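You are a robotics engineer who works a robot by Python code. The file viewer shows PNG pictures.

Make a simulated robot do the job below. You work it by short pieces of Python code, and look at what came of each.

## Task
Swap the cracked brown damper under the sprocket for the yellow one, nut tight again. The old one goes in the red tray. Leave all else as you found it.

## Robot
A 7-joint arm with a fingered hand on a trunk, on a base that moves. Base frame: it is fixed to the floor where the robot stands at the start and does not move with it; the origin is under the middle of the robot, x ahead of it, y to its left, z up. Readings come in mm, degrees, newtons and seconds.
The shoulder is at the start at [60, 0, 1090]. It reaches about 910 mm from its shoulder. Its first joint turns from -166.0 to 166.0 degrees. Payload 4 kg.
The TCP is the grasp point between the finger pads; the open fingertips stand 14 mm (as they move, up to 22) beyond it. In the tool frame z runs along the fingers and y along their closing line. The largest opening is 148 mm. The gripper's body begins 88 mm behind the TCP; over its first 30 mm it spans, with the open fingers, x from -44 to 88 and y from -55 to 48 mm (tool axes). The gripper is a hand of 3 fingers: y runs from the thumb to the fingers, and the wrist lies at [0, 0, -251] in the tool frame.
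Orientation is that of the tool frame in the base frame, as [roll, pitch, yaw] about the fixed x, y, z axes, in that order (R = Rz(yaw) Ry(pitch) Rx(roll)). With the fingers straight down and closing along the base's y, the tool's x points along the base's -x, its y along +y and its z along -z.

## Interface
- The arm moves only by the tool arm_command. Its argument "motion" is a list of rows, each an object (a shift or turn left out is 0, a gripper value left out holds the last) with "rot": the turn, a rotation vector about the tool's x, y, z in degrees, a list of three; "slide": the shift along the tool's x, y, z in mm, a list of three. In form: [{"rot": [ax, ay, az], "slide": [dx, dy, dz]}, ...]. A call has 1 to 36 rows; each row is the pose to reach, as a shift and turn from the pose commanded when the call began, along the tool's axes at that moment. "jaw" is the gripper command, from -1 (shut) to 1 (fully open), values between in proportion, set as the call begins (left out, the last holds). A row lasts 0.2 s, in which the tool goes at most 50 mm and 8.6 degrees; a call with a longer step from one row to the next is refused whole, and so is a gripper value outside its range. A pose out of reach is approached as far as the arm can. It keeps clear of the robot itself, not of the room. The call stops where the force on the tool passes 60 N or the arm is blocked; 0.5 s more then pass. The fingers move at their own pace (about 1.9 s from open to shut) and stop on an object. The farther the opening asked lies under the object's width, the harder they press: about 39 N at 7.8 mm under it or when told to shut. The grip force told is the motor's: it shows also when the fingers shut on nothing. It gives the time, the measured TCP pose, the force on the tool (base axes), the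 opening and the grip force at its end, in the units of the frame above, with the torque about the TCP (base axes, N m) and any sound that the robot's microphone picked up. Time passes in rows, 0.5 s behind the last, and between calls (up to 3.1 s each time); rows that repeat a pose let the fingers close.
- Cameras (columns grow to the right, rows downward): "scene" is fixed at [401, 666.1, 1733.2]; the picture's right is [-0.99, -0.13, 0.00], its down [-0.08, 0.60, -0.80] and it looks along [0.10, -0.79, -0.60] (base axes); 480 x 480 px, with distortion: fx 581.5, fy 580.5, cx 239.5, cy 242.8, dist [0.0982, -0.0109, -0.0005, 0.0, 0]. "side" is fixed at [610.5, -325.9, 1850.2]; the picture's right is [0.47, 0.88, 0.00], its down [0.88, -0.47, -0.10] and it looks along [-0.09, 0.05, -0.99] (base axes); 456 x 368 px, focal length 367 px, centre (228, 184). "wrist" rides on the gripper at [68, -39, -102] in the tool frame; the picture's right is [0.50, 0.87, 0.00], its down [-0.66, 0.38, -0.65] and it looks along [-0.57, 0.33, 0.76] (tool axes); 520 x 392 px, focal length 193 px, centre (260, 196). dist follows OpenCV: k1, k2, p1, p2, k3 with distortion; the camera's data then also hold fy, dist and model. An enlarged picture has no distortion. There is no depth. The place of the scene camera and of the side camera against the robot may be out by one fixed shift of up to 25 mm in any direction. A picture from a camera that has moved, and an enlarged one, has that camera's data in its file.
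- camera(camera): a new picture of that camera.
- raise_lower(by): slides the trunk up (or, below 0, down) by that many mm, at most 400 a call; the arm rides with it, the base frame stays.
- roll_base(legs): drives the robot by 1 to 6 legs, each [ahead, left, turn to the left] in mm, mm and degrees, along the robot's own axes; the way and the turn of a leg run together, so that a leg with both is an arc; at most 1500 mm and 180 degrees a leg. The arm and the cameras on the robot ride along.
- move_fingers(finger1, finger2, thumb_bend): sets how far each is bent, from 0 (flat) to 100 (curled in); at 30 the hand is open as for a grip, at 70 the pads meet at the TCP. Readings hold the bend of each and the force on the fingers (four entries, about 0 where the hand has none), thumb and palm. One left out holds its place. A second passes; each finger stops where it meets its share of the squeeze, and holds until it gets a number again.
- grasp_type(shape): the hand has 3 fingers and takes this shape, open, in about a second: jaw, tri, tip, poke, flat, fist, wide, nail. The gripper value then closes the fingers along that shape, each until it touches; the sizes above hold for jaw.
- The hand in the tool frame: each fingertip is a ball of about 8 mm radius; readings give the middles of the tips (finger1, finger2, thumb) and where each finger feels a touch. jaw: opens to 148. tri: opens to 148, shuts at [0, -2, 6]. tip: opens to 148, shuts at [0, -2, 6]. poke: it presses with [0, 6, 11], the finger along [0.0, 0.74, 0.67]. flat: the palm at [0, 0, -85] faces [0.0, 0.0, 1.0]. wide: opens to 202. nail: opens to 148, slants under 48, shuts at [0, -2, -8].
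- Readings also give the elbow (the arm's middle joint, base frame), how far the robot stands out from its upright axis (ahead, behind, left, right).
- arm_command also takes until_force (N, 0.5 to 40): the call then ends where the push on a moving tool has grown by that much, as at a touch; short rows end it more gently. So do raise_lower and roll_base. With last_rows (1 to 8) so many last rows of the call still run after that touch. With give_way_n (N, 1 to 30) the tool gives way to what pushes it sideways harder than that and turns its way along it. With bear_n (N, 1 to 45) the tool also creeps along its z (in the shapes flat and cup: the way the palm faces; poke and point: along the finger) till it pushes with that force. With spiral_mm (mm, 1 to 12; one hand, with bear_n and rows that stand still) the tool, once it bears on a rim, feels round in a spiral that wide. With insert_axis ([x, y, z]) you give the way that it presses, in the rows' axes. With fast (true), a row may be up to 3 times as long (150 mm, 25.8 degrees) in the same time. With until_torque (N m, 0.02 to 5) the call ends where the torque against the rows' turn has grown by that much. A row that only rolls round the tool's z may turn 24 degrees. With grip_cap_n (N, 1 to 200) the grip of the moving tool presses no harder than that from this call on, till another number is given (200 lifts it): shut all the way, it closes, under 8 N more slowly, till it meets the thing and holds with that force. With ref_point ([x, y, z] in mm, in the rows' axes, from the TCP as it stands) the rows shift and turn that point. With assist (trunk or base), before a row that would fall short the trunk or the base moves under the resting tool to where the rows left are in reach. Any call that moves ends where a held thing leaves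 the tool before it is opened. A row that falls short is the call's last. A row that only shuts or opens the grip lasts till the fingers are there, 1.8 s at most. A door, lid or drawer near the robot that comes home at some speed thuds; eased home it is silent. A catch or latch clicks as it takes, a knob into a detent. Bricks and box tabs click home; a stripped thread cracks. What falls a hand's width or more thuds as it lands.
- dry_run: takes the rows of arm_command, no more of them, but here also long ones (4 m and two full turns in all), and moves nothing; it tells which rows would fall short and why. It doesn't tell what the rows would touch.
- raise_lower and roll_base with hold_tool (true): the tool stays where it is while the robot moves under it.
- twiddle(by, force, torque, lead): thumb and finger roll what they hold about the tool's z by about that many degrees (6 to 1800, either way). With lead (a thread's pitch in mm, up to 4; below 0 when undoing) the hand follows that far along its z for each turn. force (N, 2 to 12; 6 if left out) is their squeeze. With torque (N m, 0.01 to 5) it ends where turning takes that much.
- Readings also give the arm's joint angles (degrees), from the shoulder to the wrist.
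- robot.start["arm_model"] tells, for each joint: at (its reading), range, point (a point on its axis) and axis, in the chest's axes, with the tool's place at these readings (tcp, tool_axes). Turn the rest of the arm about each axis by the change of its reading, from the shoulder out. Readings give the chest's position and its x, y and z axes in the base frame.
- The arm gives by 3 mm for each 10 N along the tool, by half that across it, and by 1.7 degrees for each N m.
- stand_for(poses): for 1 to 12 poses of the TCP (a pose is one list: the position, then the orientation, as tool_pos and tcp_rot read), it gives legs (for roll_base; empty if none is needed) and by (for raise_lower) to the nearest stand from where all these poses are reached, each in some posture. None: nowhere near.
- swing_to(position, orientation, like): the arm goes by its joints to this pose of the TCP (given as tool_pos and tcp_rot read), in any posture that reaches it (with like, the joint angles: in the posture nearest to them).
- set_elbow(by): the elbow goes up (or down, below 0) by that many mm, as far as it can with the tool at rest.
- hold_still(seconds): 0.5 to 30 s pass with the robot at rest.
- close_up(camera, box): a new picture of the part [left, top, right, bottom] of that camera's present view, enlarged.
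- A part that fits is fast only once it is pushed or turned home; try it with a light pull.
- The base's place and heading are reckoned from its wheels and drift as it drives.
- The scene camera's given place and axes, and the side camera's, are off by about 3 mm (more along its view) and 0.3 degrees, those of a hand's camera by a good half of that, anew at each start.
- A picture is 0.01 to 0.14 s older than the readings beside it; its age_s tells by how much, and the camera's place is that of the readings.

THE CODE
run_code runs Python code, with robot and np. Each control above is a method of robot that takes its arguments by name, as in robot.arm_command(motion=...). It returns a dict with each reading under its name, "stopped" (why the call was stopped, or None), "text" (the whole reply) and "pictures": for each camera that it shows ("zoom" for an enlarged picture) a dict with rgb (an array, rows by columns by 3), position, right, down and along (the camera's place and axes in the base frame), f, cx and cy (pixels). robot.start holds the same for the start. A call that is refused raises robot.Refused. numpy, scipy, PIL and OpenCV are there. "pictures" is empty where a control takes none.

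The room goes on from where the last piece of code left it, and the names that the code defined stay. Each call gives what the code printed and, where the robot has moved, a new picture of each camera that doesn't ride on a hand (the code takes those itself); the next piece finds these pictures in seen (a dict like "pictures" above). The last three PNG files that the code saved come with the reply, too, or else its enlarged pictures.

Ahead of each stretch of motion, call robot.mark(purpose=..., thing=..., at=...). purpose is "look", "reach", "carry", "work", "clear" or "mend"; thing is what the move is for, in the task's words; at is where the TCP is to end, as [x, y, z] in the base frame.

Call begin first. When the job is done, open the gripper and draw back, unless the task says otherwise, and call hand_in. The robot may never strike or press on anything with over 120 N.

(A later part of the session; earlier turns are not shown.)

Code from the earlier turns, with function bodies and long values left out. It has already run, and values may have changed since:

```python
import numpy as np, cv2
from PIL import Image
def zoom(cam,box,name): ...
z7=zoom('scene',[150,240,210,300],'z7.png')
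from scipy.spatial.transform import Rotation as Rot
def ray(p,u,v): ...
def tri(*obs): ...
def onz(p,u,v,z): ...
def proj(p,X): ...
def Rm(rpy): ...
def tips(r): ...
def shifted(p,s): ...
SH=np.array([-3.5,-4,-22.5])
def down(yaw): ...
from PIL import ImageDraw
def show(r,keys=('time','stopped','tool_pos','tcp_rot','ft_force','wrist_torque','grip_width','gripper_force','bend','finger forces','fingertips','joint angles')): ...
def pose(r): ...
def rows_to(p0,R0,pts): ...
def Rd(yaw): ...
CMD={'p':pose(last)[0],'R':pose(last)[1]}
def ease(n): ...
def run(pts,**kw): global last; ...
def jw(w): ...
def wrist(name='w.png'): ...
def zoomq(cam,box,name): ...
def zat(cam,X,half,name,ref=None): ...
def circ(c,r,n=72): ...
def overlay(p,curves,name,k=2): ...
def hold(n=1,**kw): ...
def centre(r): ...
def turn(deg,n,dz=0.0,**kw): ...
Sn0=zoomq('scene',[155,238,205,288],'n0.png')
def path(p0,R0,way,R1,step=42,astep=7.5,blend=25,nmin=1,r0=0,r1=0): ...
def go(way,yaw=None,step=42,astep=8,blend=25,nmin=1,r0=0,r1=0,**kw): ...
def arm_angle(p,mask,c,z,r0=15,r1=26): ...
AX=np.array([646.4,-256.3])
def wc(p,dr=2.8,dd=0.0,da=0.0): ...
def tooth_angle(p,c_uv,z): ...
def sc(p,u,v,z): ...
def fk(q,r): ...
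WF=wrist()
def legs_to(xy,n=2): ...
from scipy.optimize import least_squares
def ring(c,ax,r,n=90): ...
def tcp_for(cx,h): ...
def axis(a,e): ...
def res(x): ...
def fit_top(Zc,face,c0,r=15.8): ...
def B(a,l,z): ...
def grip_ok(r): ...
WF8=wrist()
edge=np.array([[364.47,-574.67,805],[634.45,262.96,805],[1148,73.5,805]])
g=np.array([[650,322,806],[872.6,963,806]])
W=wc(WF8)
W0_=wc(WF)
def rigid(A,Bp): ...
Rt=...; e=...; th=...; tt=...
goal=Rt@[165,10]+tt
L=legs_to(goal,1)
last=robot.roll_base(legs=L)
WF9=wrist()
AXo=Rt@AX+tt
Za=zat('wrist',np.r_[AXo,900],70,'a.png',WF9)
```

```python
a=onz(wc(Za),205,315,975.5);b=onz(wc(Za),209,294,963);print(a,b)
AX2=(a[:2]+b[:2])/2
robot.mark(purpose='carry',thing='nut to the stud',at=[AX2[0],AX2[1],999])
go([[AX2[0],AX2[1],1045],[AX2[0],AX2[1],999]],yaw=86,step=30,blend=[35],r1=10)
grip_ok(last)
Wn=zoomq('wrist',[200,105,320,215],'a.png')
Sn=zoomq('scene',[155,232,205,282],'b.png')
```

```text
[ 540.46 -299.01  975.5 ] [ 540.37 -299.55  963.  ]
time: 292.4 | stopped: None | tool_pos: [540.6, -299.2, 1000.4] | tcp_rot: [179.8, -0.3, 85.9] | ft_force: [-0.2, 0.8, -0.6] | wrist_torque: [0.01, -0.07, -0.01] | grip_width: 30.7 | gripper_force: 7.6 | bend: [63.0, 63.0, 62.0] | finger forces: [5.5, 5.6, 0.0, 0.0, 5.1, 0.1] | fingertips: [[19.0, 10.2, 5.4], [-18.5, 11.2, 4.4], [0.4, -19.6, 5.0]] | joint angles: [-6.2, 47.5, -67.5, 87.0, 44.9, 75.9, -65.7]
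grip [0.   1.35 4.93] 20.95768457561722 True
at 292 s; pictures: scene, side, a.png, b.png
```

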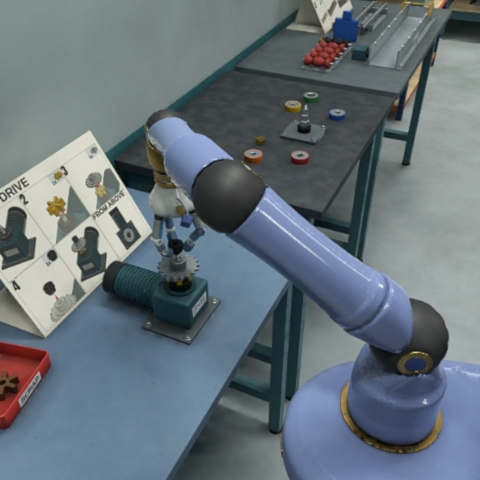

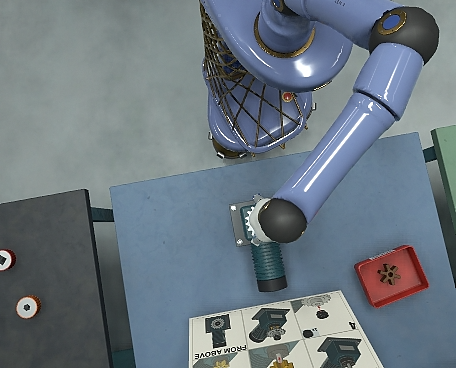

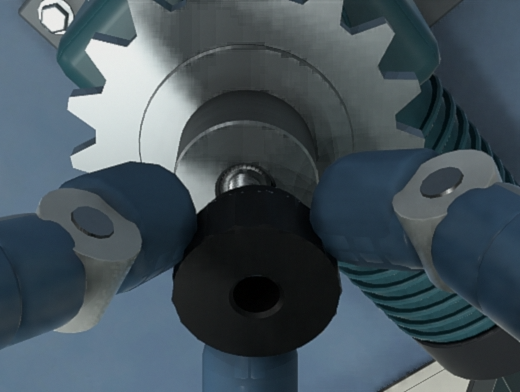

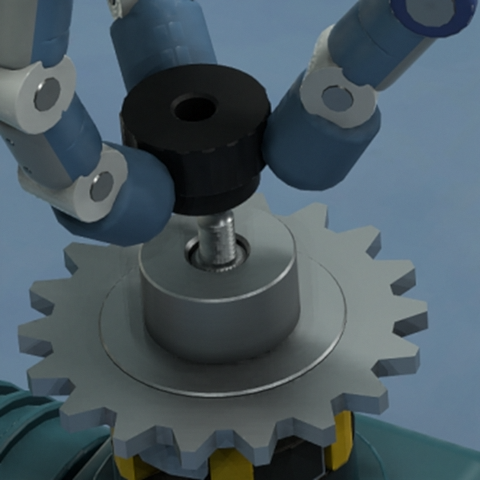

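```python
print(Sn['position'])
Wc_=wc(Wn)
def fitc(Z,P,c0,r,fixz=None):
    def res(x):
        c=np.r_[x[:2],x[2] if fixz is None else fixz]
        q=proj(Z,ring(c,[0,0,1],r,720));return [np.min(np.linalg.norm(q-np.array(p),axis=1)) for p in P]
    s=least_squares(res,c0 if fixz is None else c0[:2]);return s.x,np.abs(s.fun).max().round(1)
ringpts=[(140,140),(155,90),(195,56),(246,45),(300,58),(338,95),(352,140)]
print('ring',fitc(Wc_,ringpts,[540,-299,947.],26.4),fitc(Wc_,ringpts,[540,-299,947.],26.4,947))
hubpts=[(176,180),(190,146),(218,126),(248,121),(285,130),(308,152),(318,180)]
print('hub',fitc(Wc_,hubpts,[540,-299,963.],16.5,963))
top=[(172,290),(180,255),(215,232),(258,226),(300,236),(332,262),(341,290),(325,330),(290,351),(255,356),(215,347),(185,322)]
print('nut',fitc(Wc_,top,[540,-299,1002.],15.8))
for z in (1001,1002,1003,1004): print(z,onz(Wc_,255,295,z),sc(Sn,195,108,z)-sc(Sn,218,251,963))
```

```text
[ 401.5  666.  1733.2]
ring (array([ 541.57, -301.23,  944.65]), np.float64(0.8)) (array([ 541.31, -300.61]), np.float64(1.5))
hub (array([ 541.97, -301.03]), np.float64(0.8))
nut (array([ 544.25, -301.  , 1001.1 ]), np.float64(3.8))
1001 [ 544.06 -301.03 1001.  ] [ 2.59 -0.47 38.  ]
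1002 [ 543.72 -300.32 1002.  ] [ 2.24  0.82 39.  ]
1003 [ 543.38 -299.61 1003.  ] [ 1.89  2.11 40.  ]
1004 [ 543.04 -298.9  1004.  ] [ 1.54  3.41 41.  ]
at 292 s; pictures: none, as the robot has not moved
```

```python
robot.mark(purpose='work',thing='nut onto the stud',at=[538.4,-299,988])
p=CMD['p'].copy();R=CMD['R'];print(p)
q=p[:2]+[-2.3,0.2]
run([(np.r_[p[:2]+[-1.4,0.1],998.5],R)]+[(np.r_[q,z],R) for z in (997.5,996,994.5,993,991.5,990,988.5,987,985.5,984,982.5)],until_force=3)
print(last['text']);grip_ok(last)
Wn=zoomq('wrist',[200,105,320,215],'a.png')
Sn2=zoomq('scene',[155,232,205,282],'b.png')
```

```text
[ 540.41 -299.28  999.  ]
time: 295.5 | stopped: stopped in row 12: the force on the tool changed by as much as was asked; the commanded pose now lies on the row's line, as far along as the tool got | tool_pos: [538.3, -299.2, 984.1] | tcp_rot: [179.8, -0.2, 85.9] | ft_force: [1.0, -0.3, 2.1] | wrist_torque: [0.01, 0.0, 0.04] | grip_width: 30.1 | gripper_force: 8.0 | bend: [63.0, 63.0, 62.0] | finger forces: [6.0, 6.5, 0.0, 0.0, 5.2, 0.1] | fingertips: [[19.1, 10.6, 4.7], [-19.7, 11.2, 5.2], [0.4, -19.6, 5.0]] | joint angles: [-5.8, 48.1, -66.2, 88.7, 45.5, 73.6, -66.6]
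time: 295.5
tool_pos: [538.3, -299.2, 984.1]
tcp_rot: [179.8, -0.2, 85.9]
ft_force: [1.0, -0.3, 2.1]
wrist_torque: [0.01, 0.0, 0.04]
grip_width: 30.1
gripper_force: 8.0
shape: tip
bend: [63.0, 63.0, 62.0]
finger forces: [6.0, 6.5, 0.0, 0.0, 5.2, 0.1]
fingertips: [[19.1, 10.6, 4.7], [-19.7, 11.2, 5.2], [0.4, -19.6, 5.0]]
touch: [[13.6, 8.4, 4.6], [-15.0, 8.2, 5.7], [0.3, -13.8, 5.2]]
joint angles: [-5.8, 48.1, -66.2, 88.7, 45.5, 73.6, -66.6]
elbow: [406.5, -9.8, 1305.2]
joints allow a turn about the tool's z of: [250.0, -130.0]
trunk travel left (down, up): [-524.0, 66.0]
robot x, y, heading: [84.9, 17.8, -3.7]
stands out: [521.0, 341.0, 320.0, 348.0]
chest position: [85.9, 18.6, 1088.7]
chest axes: [[0.9978, -0.0663, -0.0001], [0.0663, 0.9978, 0.0], [0.0001, 0.0, 1.0]]
stopped in row 12: the force on the tool changed by as much as was asked; the commanded pose now lies on the row's line, as far along as the tool got
grip [-0.44  1.81  4.97] 21.426546687949855 False
at 295 s; pictures: scene, side, a.png, b.png
```

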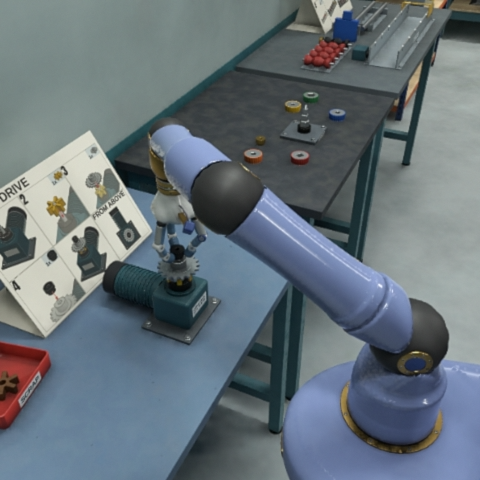

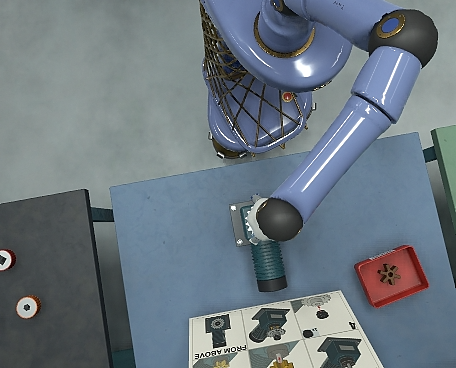

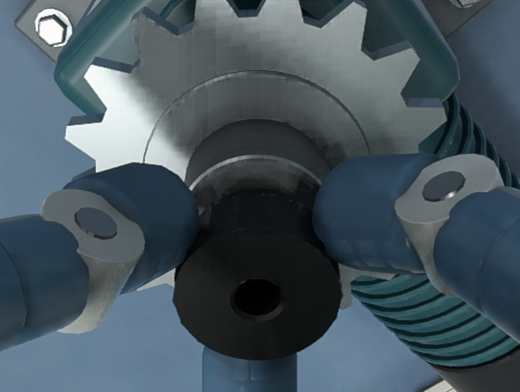

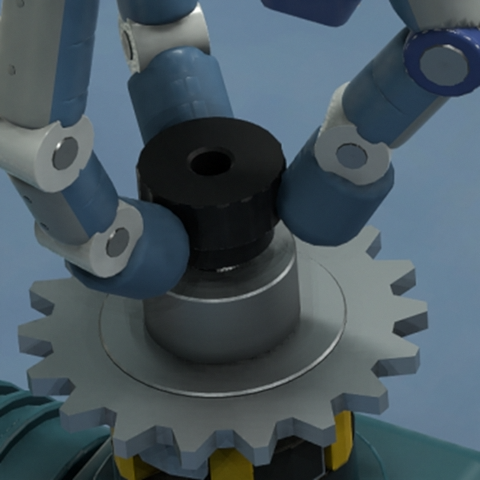

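```python
robot.mark(purpose='work',thing='nut: screw it down',at=[539.5,-299.4,979])
run([(CMD['p']+[1.2,-0.3,0],CMD['R'])]);print(centre(last))
last=robot.twiddle(by=1800,lead=1.25,torque=0.15);print(last['text'])
CMD['p'],CMD['R']=pose(last)
Wn=zoomq('wrist',[200,105,320,215],'a.png')
Sn3=zoomq('scene',[155,232,205,282],'b.png')
```

```text
time: 295.9 | stopped: None | tool_pos: [538.8, -299.3, 984.2] | tcp_rot: [179.8, -0.2, 85.9] | ft_force: [-0.9, -0.7, 1.0] | wrist_torque: [-0.02, 0.01, -0.03] | grip_width: 30.1 | gripper_force: 8.5 | bend: [63.0, 63.0, 62.0] | finger forces: [5.4, 5.8, 0.1, 0.1, 6.0, 0.1] | fingertips: [[19.1, 10.6, 4.7], [-20.3, 10.1, 5.6], [0.4, -19.6, 5.0]] | joint angles: [-5.8, 48.2, -66.2, 88.5, 45.5, 73.7, -66.5]
(array([-0.49,  1.84,  5.1 ]), np.float64(21.460466022964713), array([ 540.62, -299.91,  979.1 ]))
time: 358.1
tool_pos: [540.1, -299.6, 979.2]
tcp_rot: [-179.7, 0.4, -144.9]
ft_force: [-0.3, -0.6, -0.7]
mean force: [-0.31, 0.14, -0.43]
wrist_torque: [-0.02, 0.0, 0.0]
grip_width: 40.4
gripper_force: 0.0
shape: tip
bend: [58.0, 59.0, 59.0]
finger forces: [0.0, 0.0, 0.1, 0.0, 0.0, 0.0]
fingertips: [[24.9, 15.0, 6.3], [-24.9, 15.4, 6.1], [0.2, -29.5, 6.3]]
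joint angles: [-2.7, 44.4, -58.9, 89.1, 40.1, 69.3, 167.8]
elbow: [395.5, -22.2, 1315.2]
trunk travel left (down, up): [-524.0, 66.0]
robot x, y, heading: [84.9, 17.8, -3.7]
stands out: [524.0, 341.0, 320.0, 391.0]
chest position: [86.2, 18.1, 1088.9]
chest axes: [[0.9978, -0.0663, -0.0001], [0.0663, 0.9978, 0.0], [0.0001, 0.0, 1.0]]
fingers rolled: 1130.0
strokes: 7
at 358 s; pictures: scene, side, a.png, b.png
```

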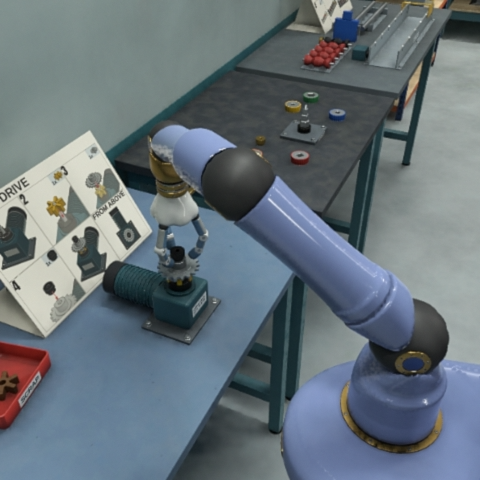

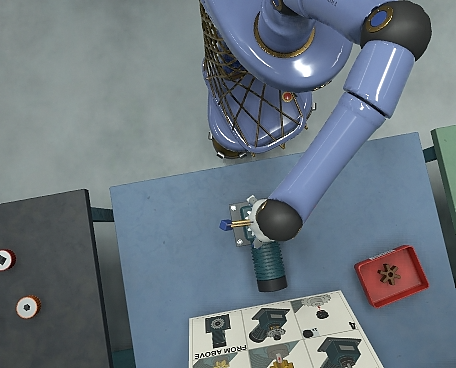

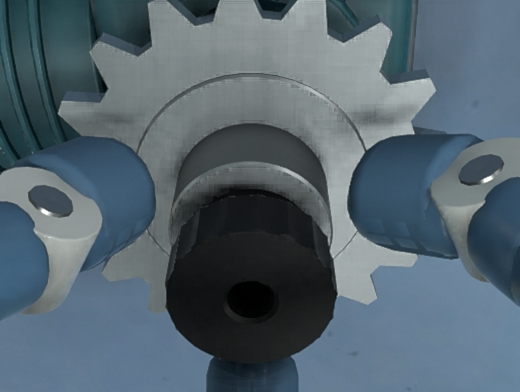

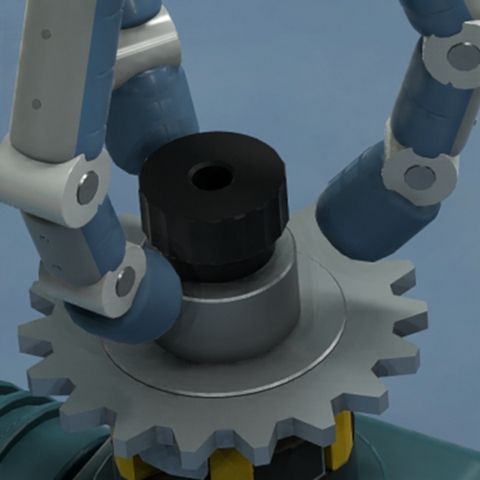

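```python
def roll(deg,dz=0.0,stepdeg=23,angles=None,**kw):
    """roll about the tool's z (+ = clockwise from above), dz along the tool's z"""
    global last
    if angles is None:
        n=int(np.ceil(abs(deg)/stepdeg));angles=[deg*(i+1)/n for i in range(n)]
    rows=[{'rot':[0,0,float(a)],'slide':[0,0,float(dz*a/angles[-1])]} for a in angles]
    last=robot.arm_command(motion=rows,**kw)
    if last['stopped']: CMD['p'],CMD['R']=pose(last)
    else:
        CMD['p']=CMD['p']+CMD['R']@[0,0,dz];CMD['R']=CMD['R']@Rot.from_euler('z',angles[-1],degrees=True).as_matrix()
    show(last);return last
try:
    roll(-310,dz=-4.5)
except robot.Refused as e:
    print('refused',e)
print(last['text'])
Wn=zoomq('wrist',[200,105,320,215],'a.png')
```

```text
time: 361.4 | stopped: None | tool_pos: [538.2, -298.7, 983.2] | tcp_rot: [180.0, 0.3, 165.3] | ft_force: [0.0, 0.4, -0.6] | wrist_torque: [-0.02, 0.04, -0.02] | grip_width: 40.4 | gripper_force: 0.0 | bend: [58.0, 59.0, 59.0] | finger forces: [0.1, 0.0, 0.0, 0.1, 0.0, 0.0] | fingertips: [[24.9, 15.0, 6.3], [-25.3, 14.0, 6.5], [0.2, -29.5, 6.3]] | joint angles: [41.5, 30.9, 9.2, 88.6, -5.3, 60.7, -110.1]
time: 361.4
tool_pos: [538.2, -298.7, 983.2]
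tcp_rot: [180.0, 0.3, 165.3]
ft_force: [0.0, 0.4, -0.6]
wrist_torque: [-0.02, 0.04, -0.02]
grip_width: 40.4
gripper_force: 0.0
shape: tip
bend: [58.0, 59.0, 59.0]
finger forces: [0.1, 0.0, 0.0, 0.1, 0.0, 0.0]
fingertips: [[24.9, 15.0, 6.3], [-25.3, 14.0, 6.5], [0.2, -29.5, 6.3]]
joint angles: [41.5, 30.9, 9.2, 88.6, -5.3, 60.7, -110.1]
elbow: [294.4, -124.0, 1357.8]
joints allow a turn about the tool's z of: [330.0, -100.0]
trunk travel left (down, up): [-524.0, 66.0]
robot x, y, heading: [84.9, 17.8, -3.7]
stands out: [541.0, 341.0, 320.0, 358.0]
chest position: [86.1, 18.2, 1088.9]
chest axes: [[0.9978, -0.0663, 0.0], [0.0663, 0.9978, -0.0001], [0.0001, 0.0001, 1.0]]
at 361 s; pictures: scene, side, a.png
```

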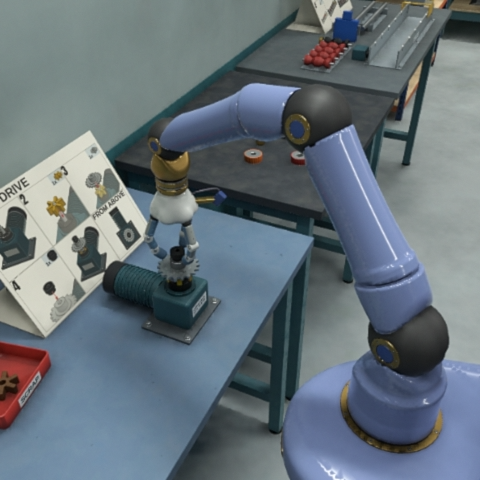

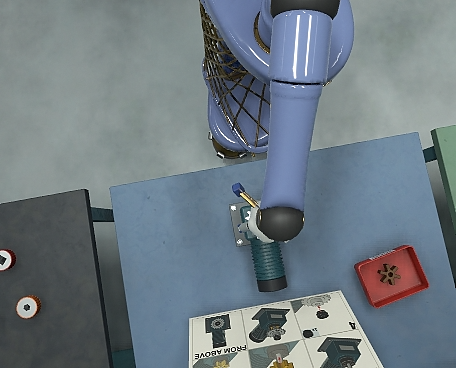

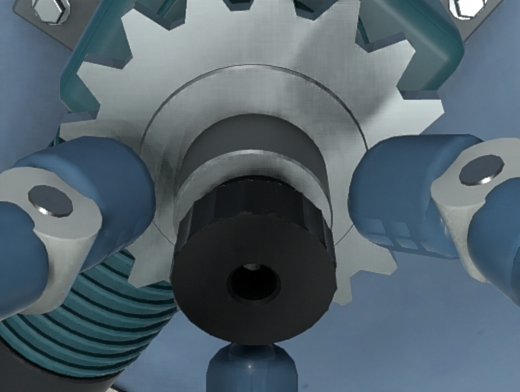

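```python
run([(CMD['p']+[0.8,-0.3,0],CMD['R'])]*3,jaw=jw(25),grip_cap_n=8);print(centre(last))
roll(270,dz=0.94,stepdeg=21,until_torque=0.3)
print(last['text']);print(centre(last))
Wn=zoomq('wrist',[200,105,320,215],'a.png')
Sn4=zoomq('scene',[155,232,205,282],'b.png')
```

```text
time: 362.9 | stopped: None | tool_pos: [540.1, -300.3, 982.3] | tcp_rot: [-179.9, 0.3, 164.8] | ft_force: [-1.4, -0.3, -0.8] | wrist_torque: [-0.06, -0.03, -0.05] | grip_width: 29.7 | gripper_force: 8.1 | bend: [63.0, 63.0, 62.0] | finger forces: [6.9, 5.7, 0.0, 0.1, 6.3, 0.1] | fingertips: [[19.0, 11.4, 5.0], [-19.0, 10.9, 4.7], [-0.7, -20.5, 4.5]] | joint angles: [41.3, 30.9, 9.0, 88.6, -5.2, 60.6, -109.7]
(array([0.13, 1.02, 4.73]), np.float64(21.534428839641098), array([ 540.26, -299.3 ,  977.56]))
time: 366.0 | stopped: None | tool_pos: [540.3, -300.6, 981.8] | tcp_rot: [-179.7, 0.3, -105.0] | ft_force: [-1.0, 1.5, 0.0] | wrist_torque: [0.02, 0.04, 0.01] | grip_width: 28.5 | gripper_force: 6.1 | bend: [63.0, 62.0, 62.0] | finger forces: [6.4, 6.5, 0.0, 0.0, 6.0, 0.1] | fingertips: [[18.4, 11.5, 6.5], [-18.9, 10.8, 5.3], [0.3, -21.2, 5.8]] | joint angles: [2.3, 39.7, -49.4, 88.3, 32.3, 66.9, 133.1]
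time: 366.0
tool_pos: [540.3, -300.6, 981.8]
tcp_rot: [-179.7, 0.3, -105.0]
ft_force: [-1.0, 1.5, 0.0]
wrist_torque: [0.02, 0.04, 0.01]
grip_width: 28.5
gripper_force: 6.1
shape: tip
bend: [63.0, 62.0, 62.0]
finger forces: [6.4, 6.5, 0.0, 0.0, 6.0, 0.1]
fingertips: [[18.4, 11.5, 6.5], [-18.9, 10.8, 5.3], [0.3, -21.2, 5.8]]
touch: [[13.6, 7.2, 6.1], [-13.4, 7.9, 5.1], [-0.6, -14.5, 5.2]]
joint angles: [2.3, 39.7, -49.4, 88.3, 32.3, 66.9, 133.1]
elbow: [375.6, -35.9, 1330.1]
joints allow a turn about the tool's z of: [60.0, -360.0]
trunk travel left (down, up): [-524.0, 66.0]
robot x, y, heading: [84.9, 17.8, -3.7]
stands out: [539.0, 341.0, 320.0, 391.0]
chest position: [86.0, 19.8, 1086.9]
chest axes: [[0.9978, -0.0664, -0.0001], [0.0664, 0.9978, 0.0], [0.0001, 0.0, 1.0]]
(array([-0.05,  0.35,  5.87]), np.float64(21.55438961263978), array([ 540.01, -300.44,  975.93]))
at 366 s; pictures: scene, side, a.png, b.png
```

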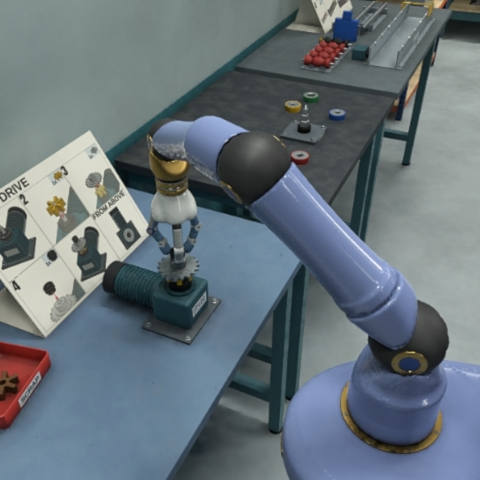

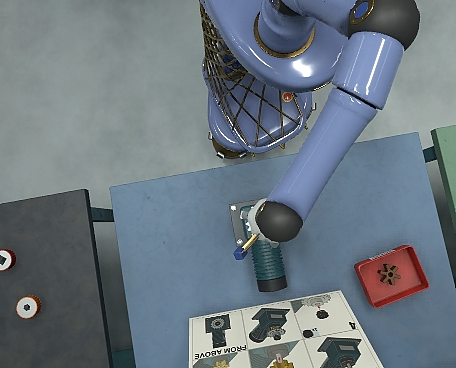

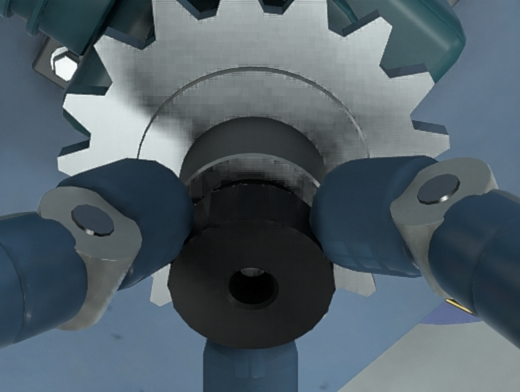

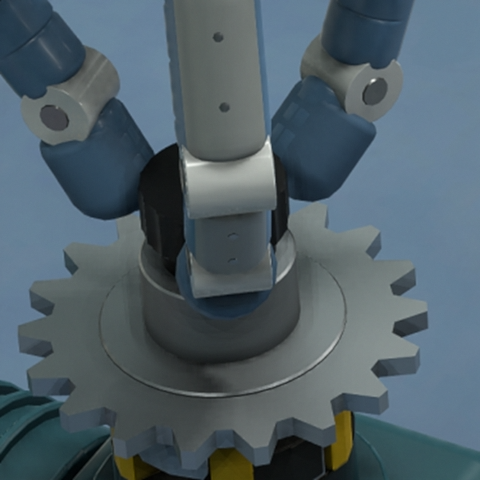

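```python
hold(1,jaw=jw(38))
roll(-270,dz=0)
hold(3,jaw=jw(25),grip_cap_n=8);print(centre(last))
roll(230,dz=0.7,angles=[18,36,54,72,90,105]+list(range(115,236,10)),until_torque=0.15)
print(last['text']);print(centre(last))
Wn=zoomq('wrist',[200,105,320,215],'a.png')
Sn5=zoomq('scene',[155,232,205,282],'b.png')
```

```text
time: 367.1 | stopped: None | tool_pos: [540.6, -300.6, 982.4] | tcp_rot: [-179.7, 0.2, -104.9] | ft_force: [0.5, -0.9, -0.3] | wrist_torque: [-0.02, -0.03, 0.01] | grip_width: 37.6 | gripper_force: 0.1 | bend: [60.0, 60.0, 60.0] | finger forces: [0.0, 0.1, 0.0, 0.0, 0.1, 0.0] | fingertips: [[22.9, 14.3, 6.0], [-23.2, 13.6, 6.4], [-0.3, -27.0, 5.9]] | joint angles: [2.3, 39.7, -49.4, 88.2, 32.2, 66.9, 132.9]
time: 370.1 | stopped: None | tool_pos: [539.6, -301.1, 981.6] | tcp_rot: [-179.9, 0.2, 165.0] | ft_force: [0.4, -0.6, 1.0] | wrist_torque: [-0.01, -0.03, -0.01] | grip_width: 38.0 | gripper_force: 0.1 | bend: [60.0, 60.0, 59.0] | finger forces: [0.0, 0.1, 0.1, 0.1, 0.0, 0.0] | fingertips: [[22.9, 14.3, 6.0], [-23.2, 13.6, 6.4], [-0.3, -27.0, 5.9]] | joint angles: [41.8, 31.0, 9.7, 88.3, -5.7, 60.9, -109.5]
time: 371.6 | stopped: None | tool_pos: [540.7, -299.2, 982.0] | tcp_rot: [-179.9, 0.2, 165.0] | ft_force: [1.4, 1.1, 0.9] | wrist_torque: [0.02, 0.03, -0.03] | grip_width: 31.2 | gripper_force: 7.7 | bend: [63.0, 63.0, 62.0] | finger forces: [5.9, 6.1, 0.0, 0.1, 4.7, 0.0] | fingertips: [[19.0, 11.2, 4.5], [-18.2, 10.9, 5.4], [-0.1, -20.8, 4.6]] | joint angles: [41.8, 31.0, 9.7, 88.5, -5.7, 60.8, -109.5]
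(array([0.48, 0.55, 4.83]), np.float64(21.359186203709285), array([ 540.39, -298.55,  977.16]))
time: 374.1 | stopped: stopped in row 9: the torque grew by the amount asked; the commanded pose is now the measured one | tool_pos: [540.8, -299.9, 983.5] | tcp_rot: [179.7, 0.1, 38.5] | ft_force: [0.1, 1.7, -0.1] | wrist_torque: [0.02, 0.01, 0.18] | grip_width: 30.6 | gripper_force: 7.9 | bend: [63.0, 63.0, 62.0] | finger forces: [5.9, 6.2, 0.0, 0.0, 6.4, 0.0] | fingertips: [[19.1, 9.4, 4.8], [-18.1, 10.8, 5.7], [0.1, -22.3, 5.5]] | joint angles: [21.6, 31.9, -18.8, 88.4, 11.2, 61.3, 4.6]
time: 374.1
tool_pos: [540.8, -299.9, 983.5]
tcp_rot: [179.7, 0.1, 38.5]
ft_force: [0.1, 1.7, -0.1]
wrist_torque: [0.02, 0.01, 0.18]
grip_width: 30.6
gripper_force: 7.9
shape: tip
bend: [63.0, 63.0, 62.0]
finger forces: [5.9, 6.2, 0.0, 0.0, 6.4, 0.0]
fingertips: [[19.1, 9.4, 4.8], [-18.1, 10.8, 5.7], [0.1, -22.3, 5.5]]
touch: [[14.1, 7.0, 4.2], [-13.0, 8.2, 5.2], [-0.2, -16.6, 5.0]]
joint angles: [21.6, 31.9, -18.8, 88.4, 11.2, 61.3, 4.6]
elbow: [329.6, -84.5, 1355.6]
joints allow a turn about the tool's z of: [200.0, -230.0]
trunk travel left (down, up): [-524.0, 66.0]
robot x, y, heading: [84.9, 17.8, -3.7]
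stands out: [538.0, 341.0, 320.0, 351.0]
chest position: [85.9, 19.4, 1089.0]
chest axes: [[0.9978, -0.0662, -0.0001], [0.0662, 0.9978, -0.0001], [0.0001, 0.0001, 1.0]]
stopped in row 9: the torque grew by the amount asked; the commanded pose is now the measured one
(array([ 0.09, -0.75,  5.33]), np.float64(21.549024713202293), array([ 540.41, -299.28,  978.16]))
at 374 s; pictures: scene, side, a.png, b.png
```

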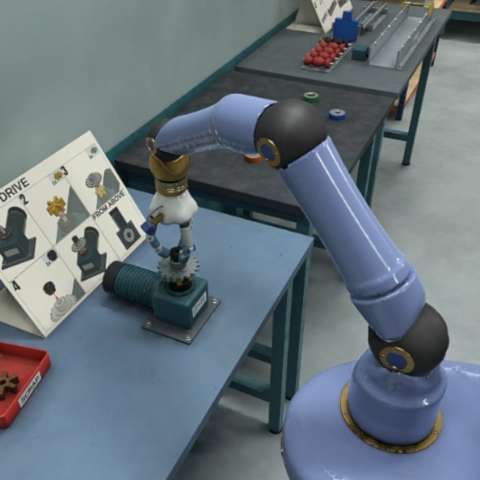

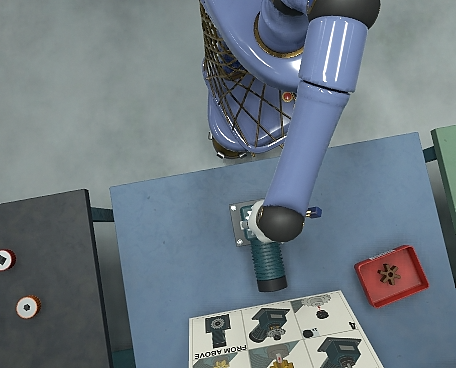

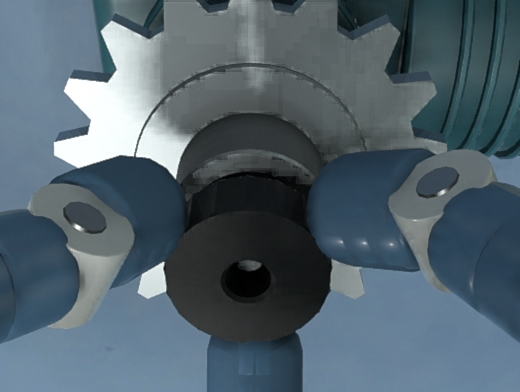

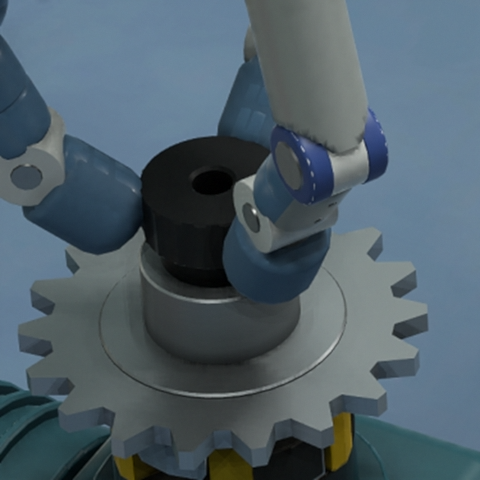

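```python
robot.mark(purpose='work',thing='nut: tighten',at=list(CMD['p']))
hold(5,jaw=-1,grip_cap_n=30)
t0=last['wrist_torque'][2]
roll(40,angles=list(np.arange(2,42,2.)),until_torque=float(max(0.3,0.75-t0)))
print(last['text']);print(centre(last))
Wn6=zoomq('wrist',[200,105,320,215],'a.png')
Sn6=zoomq('scene',[155,232,205,282],'b.png')
```

```text
time: 375.2 | stopped: None | tool_pos: [540.1, -299.3, 982.6] | tcp_rot: [179.7, 0.1, 38.6] | ft_force: [1.1, 1.5, -1.1] | wrist_torque: [-0.01, 0.03, 0.16] | grip_width: 30.4 | gripper_force: 30.2 | bend: [64.0, 64.0, 62.0] | finger forces: [24.6, 24.6, 0.0, 0.0, 26.1, 0.0] | fingertips: [[18.7, 9.4, 4.4], [-17.2, 9.7, 5.6], [0.5, -20.8, 5.4]] | joint angles: [21.6, 31.9, -18.8, 88.5, 11.2, 61.2, 4.6]
time: 379.9 | stopped: None | tool_pos: [545.7, -294.3, 982.2] | tcp_rot: [-179.8, -0.4, -1.1] | ft_force: [12.6, 11.0, 0.9] | wrist_torque: [0.16, 0.07, 0.06] | grip_width: 25.6 | gripper_force: 30.3 | bend: [65.0, 75.0, 63.0] | finger forces: [24.9, 29.9, 0.0, 0.1, 30.8, 0.0] | fingertips: [[12.8, 12.5, 3.8], [-10.6, -13.5, -5.4], [0.9, -15.0, 2.2]] | joint angles: [15.6, 33.3, -27.0, 88.3, 16.9, 62.3, 40.7]
time: 379.9
tool_pos: [545.7, -294.3, 982.2]
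tcp_rot: [-179.8, -0.4, -1.1]
ft_force: [12.6, 11.0, 0.9]
wrist_torque: [0.16, 0.07, 0.06]
grip_width: 25.6
gripper_force: 30.3
shape: tip
bend: [65.0, 75.0, 63.0]
finger forces: [24.9, 29.9, 0.0, 0.1, 30.8, 0.0]
fingertips: [[12.8, 12.5, 3.8], [-10.6, -13.5, -5.4], [0.9, -15.0, 2.2]]
touch: [[9.1, 11.2, 3.8], [-7.4, -12.5, 2.9], [-2.8, -12.0, 2.7]]
joint angles: [15.6, 33.3, -27.0, 88.3, 16.9, 62.3, 40.7]
elbow: [341.3, -72.3, 1350.5]
joints allow a turn about the tool's z of: [160.0, -270.0]
trunk travel left (down, up): [-524.0, 66.0]
robot x, y, heading: [85.1, 18.0, -3.7]
stands out: [571.0, 340.0, 320.0, 338.0]
chest position: [87.3, 19.4, 1089.1]
chest axes: [[0.9978, -0.0655, -0.0012], [0.0655, 0.9978, -0.0012], [0.0013, 0.0011, 1.0]]
(array([-2.62,  2.85,  0.2 ]), np.float64(18.191630166263366), array([ 543.03, -297.1 ,  981.97]))
at 380 s; pictures: scene, side, a.png, b.png
```

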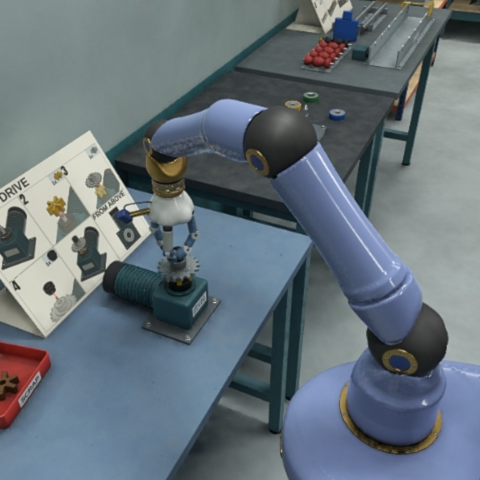

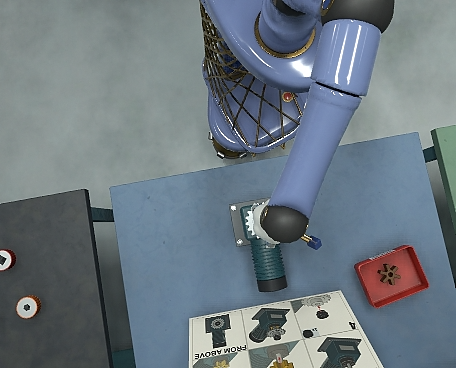

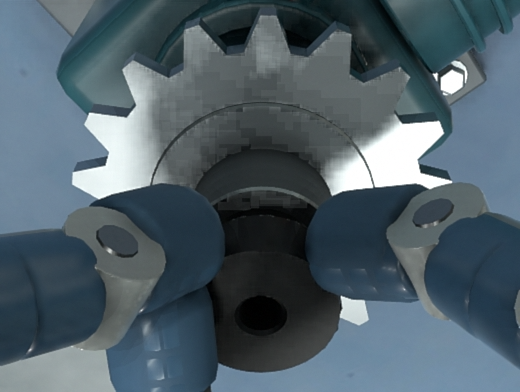

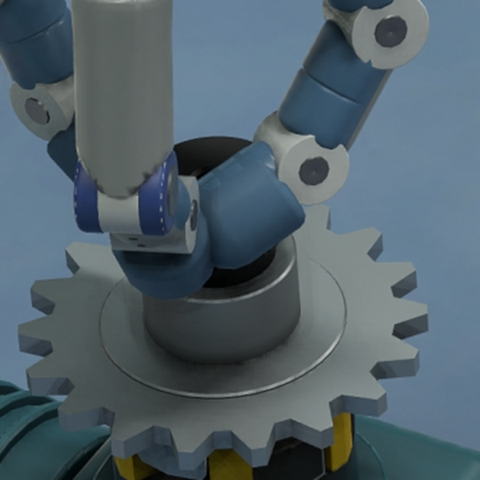

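```python
Wn5=Wn
robot.mark(purpose='mend',thing='nut: let go of the skewed grip',at=list(CMD['p']))
hold(2,jaw=jw(44))
print(last['text'])
Wn7=zoomq('wrist',[200,105,320,215],'a.png')
Sn7=zoomq('scene',[155,232,205,282],'b.png')
```

```text
time: 382.3 | stopped: None | tool_pos: [547.1, -293.5, 983.7] | tcp_rot: [-179.4, -0.4, -1.1] | ft_force: [0.7, -0.8, -0.8] | wrist_torque: [-0.04, -0.04, 0.0] | grip_width: 44.4 | gripper_force: 0.1 | bend: [58.0, 57.0, 58.0] | finger forces: [0.0, 0.4, 0.0, 0.0, 0.1, 0.1] | fingertips: [[26.3, 15.6, 5.4], [-27.9, 16.7, 6.0], [0.7, -29.8, 6.0]] | joint angles: [15.5, 33.5, -26.8, 87.8, 17.0, 62.8, 41.1]
time: 382.3
tool_pos: [547.1, -293.5, 983.7]
tcp_rot: [-179.4, -0.4, -1.1]
ft_force: [0.7, -0.8, -0.8]
mean force: [3.38, 5.2, 3.57]
wrist_torque: [-0.04, -0.04, 0.0]
grip_width: 44.4
gripper_force: 0.1
shape: tip
bend: [58.0, 57.0, 58.0]
finger forces: [0.0, 0.4, 0.0, 0.0, 0.1, 0.1]
fingertips: [[26.3, 15.6, 5.4], [-27.9, 16.7, 6.0], [0.7, -29.8, 6.0]]
touch: [-, [-21.3, 13.3, 6.0], -]
joint angles: [15.5, 33.5, -26.8, 87.8, 17.0, 62.8, 41.1]
elbow: [341.0, -72.7, 1351.4]
joints allow a turn about the tool's z of: [160.0, -270.0]
trunk travel left (down, up): [-524.0, 66.0]
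robot x, y, heading: [84.9, 17.7, -3.7]
stands out: [572.0, 341.0, 320.0, 338.0]
chest position: [86.7, 18.7, 1089.3]
chest axes: [[0.9978, -0.0666, -0.0002], [0.0666, 0.9978, 0.0001], [0.0002, -0.0001, 1.0]]
at 382 s; pictures: scene, side, a.png, b.png
```

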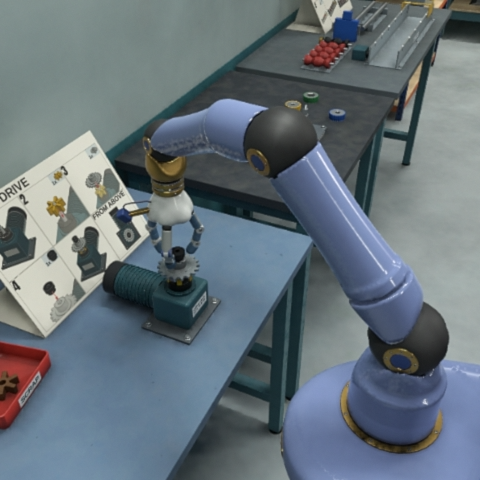

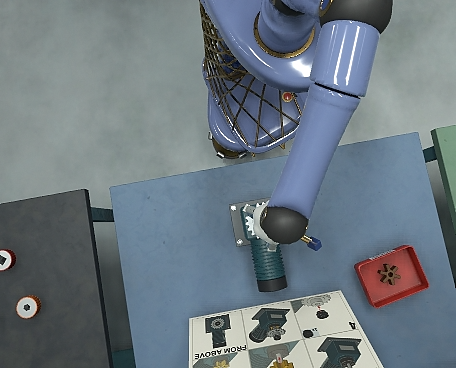

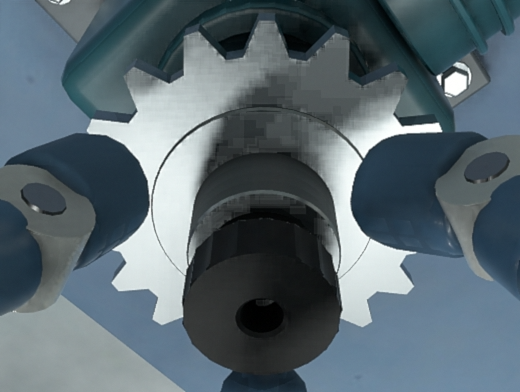

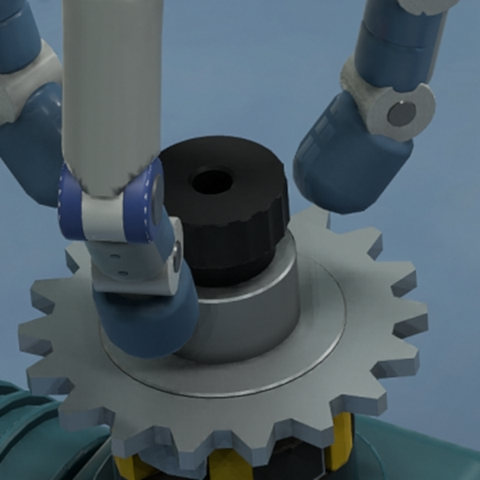

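```python
CMD['p'],CMD['R']=pose(last)
def unwrap(p,cuv,zt=983,a0=20,a1=190):
    q=shifted(p,SH);c=onz(q,*cuv,zt);A=np.radians(np.arange(a0,a1,0.2));Zs=np.arange(3,-13,-0.2)
    out=[]
    for dz in Zs:
        r=15.8-max(dz,0);z=min(dz,0)
        uv=proj(q,c+np.stack([r*np.cos(A),r*np.sin(A),0*A+z],1)).astype(np.float32)
        out.append(cv2.remap(p['rgb'].astype(np.float32).mean(2),uv[None,:,0],uv[None,:,1],cv2.INTER_CUBIC)[0])
    return np.array(out)
ims=[]
for name,p,c in [('orig',z7,(215.5,85.5)),('undone10',Sn0,(210,123)),('0.18',Sn5,(212,181)),('after',Sn7,(211.5,181))]:
    u=unwrap(p,c);u=np.clip((u-5)/45,0,1)*255
    im=Image.fromarray(u.astype(np.uint8)).convert('RGB');d=ImageDraw.Draw(im);d.text((2,2),name,fill='red')
    for a in range(20,190,10): d.line([((a-20)*5,74),((a-20)*5,80)],fill='yellow')
    ims.append(np.array(im))
Image.fromarray(np.vstack(ims)).resize((1275,480)).save('a.png')
def enh(p): return (np.clip((p['rgb'].astype(float)-3)/60,0,1)**0.8*255).astype(np.uint8)
Image.fromarray(np.hstack([enh(Sn0)[60:260,110:310],enh(Sn5)[118:318,110:310],enh(Sn7)[118:318,110:310]])).resize((1200,400),Image.BICUBIC).save('b.png')
```

```text
at 382 s; pictures: a.png, b.png
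```

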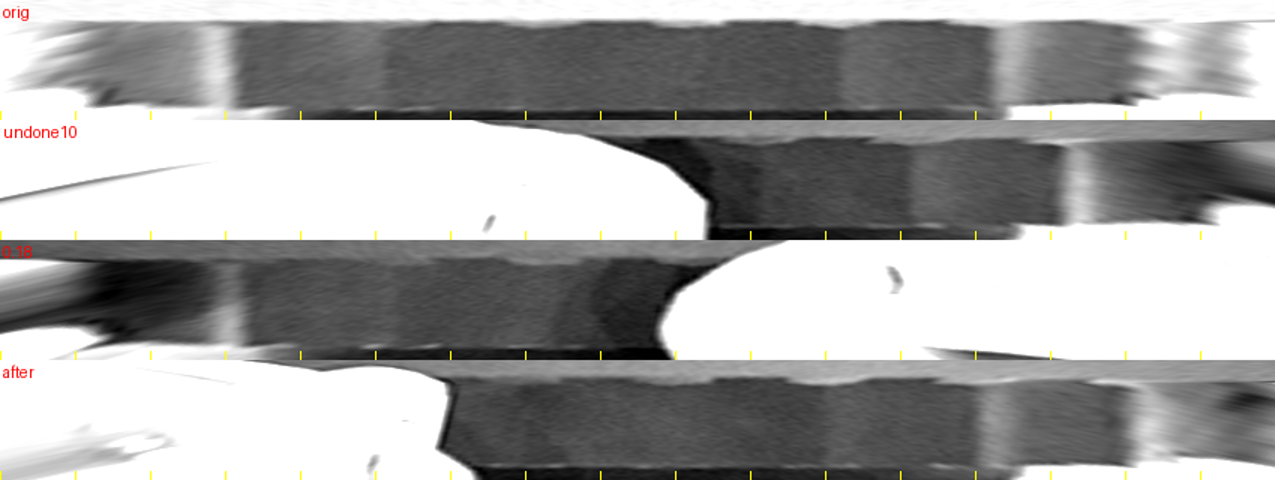

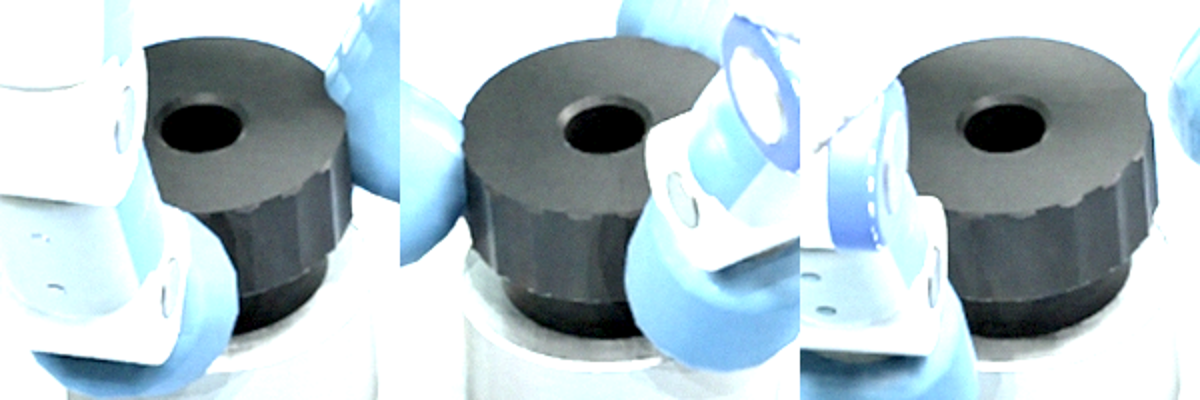

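```python
robot.mark(purpose='work',thing='nut: tighten and check',at=[540.3,-299.6,982.3])
go([[540.0,-299.9,982.3]],yaw=-1.1,step=4)
hold(5,jaw=jw(21),grip_cap_n=17);print(centre(last))
c=centre(last)[0]
if np.hypot(c[0],c[1])<2.2:
    roll(14,angles=list(np.arange(2,15,1.5)),until_torque=0.4)
    print(last['text']);print(centre(last))
Wn8=zoomq('wrist',[200,105,320,215],'a.png')
Sn8=zoomq('scene',[155,232,205,282],'b.png')
```

```text
time: 383.2 | stopped: None | tool_pos: [532.6, -305.8, 980.8] | tcp_rot: [179.5, 0.1, -1.8] | ft_force: [0.3, 0.1, 0.0] | wrist_torque: [0.03, -0.01, 0.01] | grip_width: 43.1 | gripper_force: 0.1 | bend: [58.0, 58.0, 58.0] | finger forces: [0.0, 0.1, 0.0, 0.1, 0.0, 0.1] | fingertips: [[26.3, 15.6, 5.4], [-26.4, 15.0, 5.9], [0.7, -29.8, 6.0]] | joint angles: [16.3, 33.0, -27.6, 89.3, 16.2, 61.5, 40.2]
time: 384.8 | stopped: None | tool_pos: [534.3, -304.2, 978.8] | tcp_rot: [179.2, 0.2, -1.4] | ft_force: [-1.3, 3.1, 0.3] | wrist_torque: [0.05, -0.01, 0.1] | grip_width: 34.9 | gripper_force: 17.2 | bend: [63.0, 69.0, 60.0] | finger forces: [11.1, 6.2, 0.0, 0.1, 14.8, 0.0] | fingertips: [[19.5, 11.7, 4.8], [-12.1, 6.2, 1.0], [-0.3, -24.7, 4.8]] | joint angles: [15.9, 33.0, -27.6, 89.5, 16.0, 61.2, 40.3]
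(array([ 6.05, -4.57,  3.53]), np.float64(21.108082103171213), array([ 540.45, -299.83,  975.18]))
at 385 s; pictures: scene, side, a.png, b.png
```

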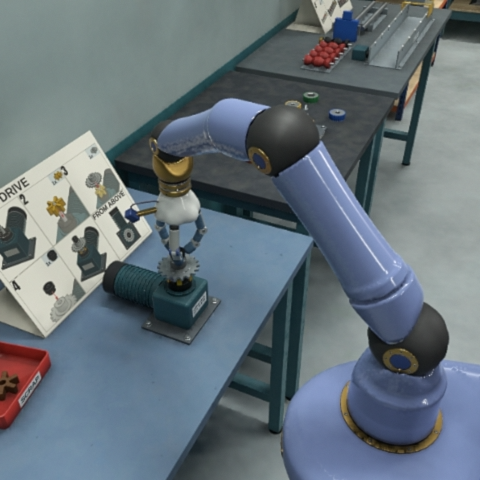

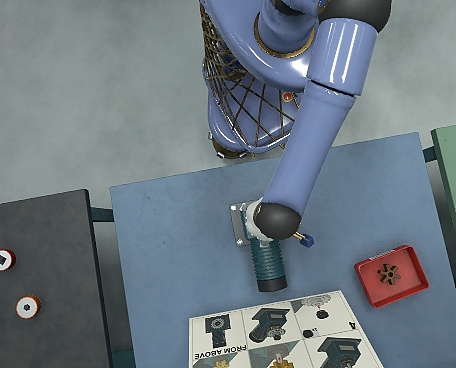

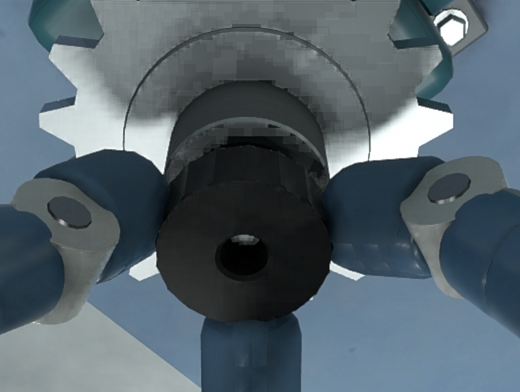

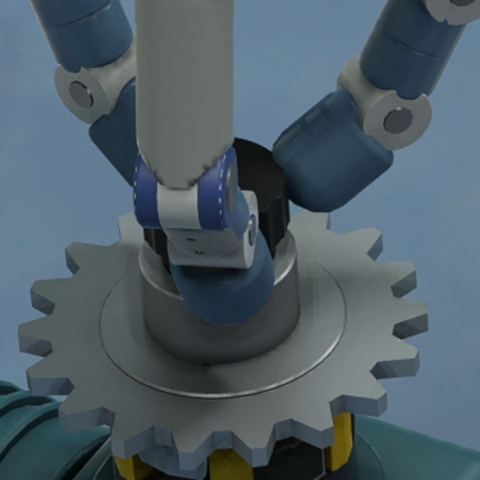

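```python
CMD['p']=np.array([533.5,-306.2,981.8])
CMD['R']=Rm([179.7,0.1,38.5])@Rot.from_euler('z',40,degrees=True).as_matrix()@(Rm([-179.4,-0.4,-1.1]).T@Rd(-1.1))
print(Rot.from_matrix(CMD['R']).as_euler('xyz',degrees=True))
robot.mark(purpose='mend',thing='nut: centre the grip',at=[540.3,-299.6,982.5])
p=CMD['p'].copy();tg=np.array([540.3,-299.7,982.8]);R0=CMD['R']
run([(p,R0),(p+(tg-p)*0.3,R0),(p+(tg-p)*0.7,Rd(-1.5)),(tg,Rd(-1.5)),(tg,Rd(-1.5))],jaw=jw(42))
```

```text
[179.11   0.28  -1.51]
time: 386.9 | stopped: None | tool_pos: [541.2, -300.2, 982.9] | tcp_rot: [179.8, 0.3, -1.6] | ft_force: [-2.4, -2.2, 1.1] | wrist_torque: [-0.03, 0.03, 0.0] | grip_width: 41.8 | gripper_force: 0.0 | bend: [61.0, 63.0, 58.0] | finger forces: [0.0, 3.1, 0.0, 0.1, 0.1, 0.0] | fingertips: [[22.3, 12.4, 5.7], [-18.7, 10.9, 3.0], [-0.1, -28.2, 5.2]] | joint angles: [15.7, 33.6, -27.3, 87.9, 16.3, 62.6, 41.2]
at 387 s; pictures: scene, side
```

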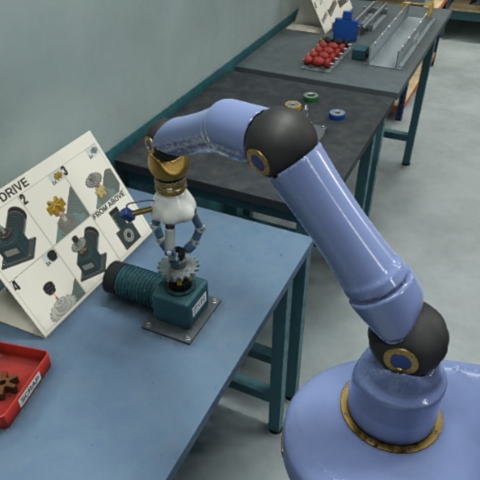

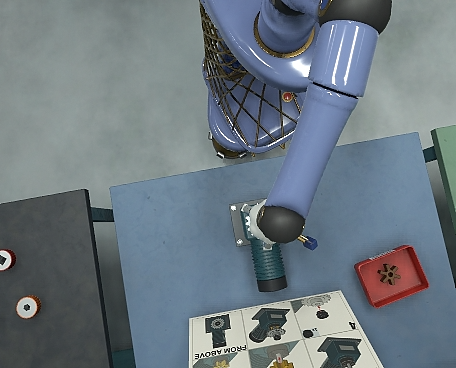

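```python
hold(1,jaw=jw(50))
F=np.array(last['fingertips']);rr=np.hypot(F[:,0],F[:,1]);print(rr)
if rr.max()-rr.min()<2.5:
    robot.mark(purpose='work',thing='nut: tighten and check',at=[540.3,-299.6,982.5])
    hold(6,jaw=jw(22),grip_cap_n=17);print(centre(last))
Wn8=zoomq('wrist',[200,105,320,215],'a.png')
Sn8=zoomq('scene',[155,232,205,282],'b.png')
```

```text
time: 387.9 | stopped: None | tool_pos: [541.8, -299.4, 982.4] | tcp_rot: [179.9, 0.3, -1.6] | ft_force: [-0.5, -0.1, -0.4] | wrist_torque: [0.01, 0.01, 0.02] | grip_width: 50.1 | gripper_force: 0.1 | bend: [57.0, 56.0, 57.0] | finger forces: [0.1, 0.1, 0.1, 0.0, 0.0, 0.1] | fingertips: [[28.0, 15.6, 5.3], [-29.0, 16.5, 6.4], [0.2, -32.7, 5.3]] | joint angles: [15.7, 33.6, -27.3, 87.9, 16.3, 62.6, 41.1]
[32.05 33.37 32.7 ]
time: 389.8 | stopped: None | tool_pos: [540.4, -300.6, 981.1] | tcp_rot: [179.9, 0.3, -1.6] | ft_force: [-0.5, 0.4, -0.7] | wrist_torque: [-0.03, 0.02, -0.02] | grip_width: 30.9 | gripper_force: 12.5 | bend: [64.0, 63.0, 62.0] | finger forces: [8.5, 10.6, 0.0, 0.1, 10.1, 0.0] | fingertips: [[18.2, 10.1, 4.3], [-19.3, 11.4, 5.2], [0.1, -20.7, 5.7]] | joint angles: [15.7, 33.6, -27.3, 88.1, 16.3, 62.4, 41.1]
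(array([-0.9 ,  0.61,  5.07]), np.float64(21.33049149861263), array([ 539.46, -301.19,  976.04]))
at 390 s; pictures: scene, side, a.png, b.png
```

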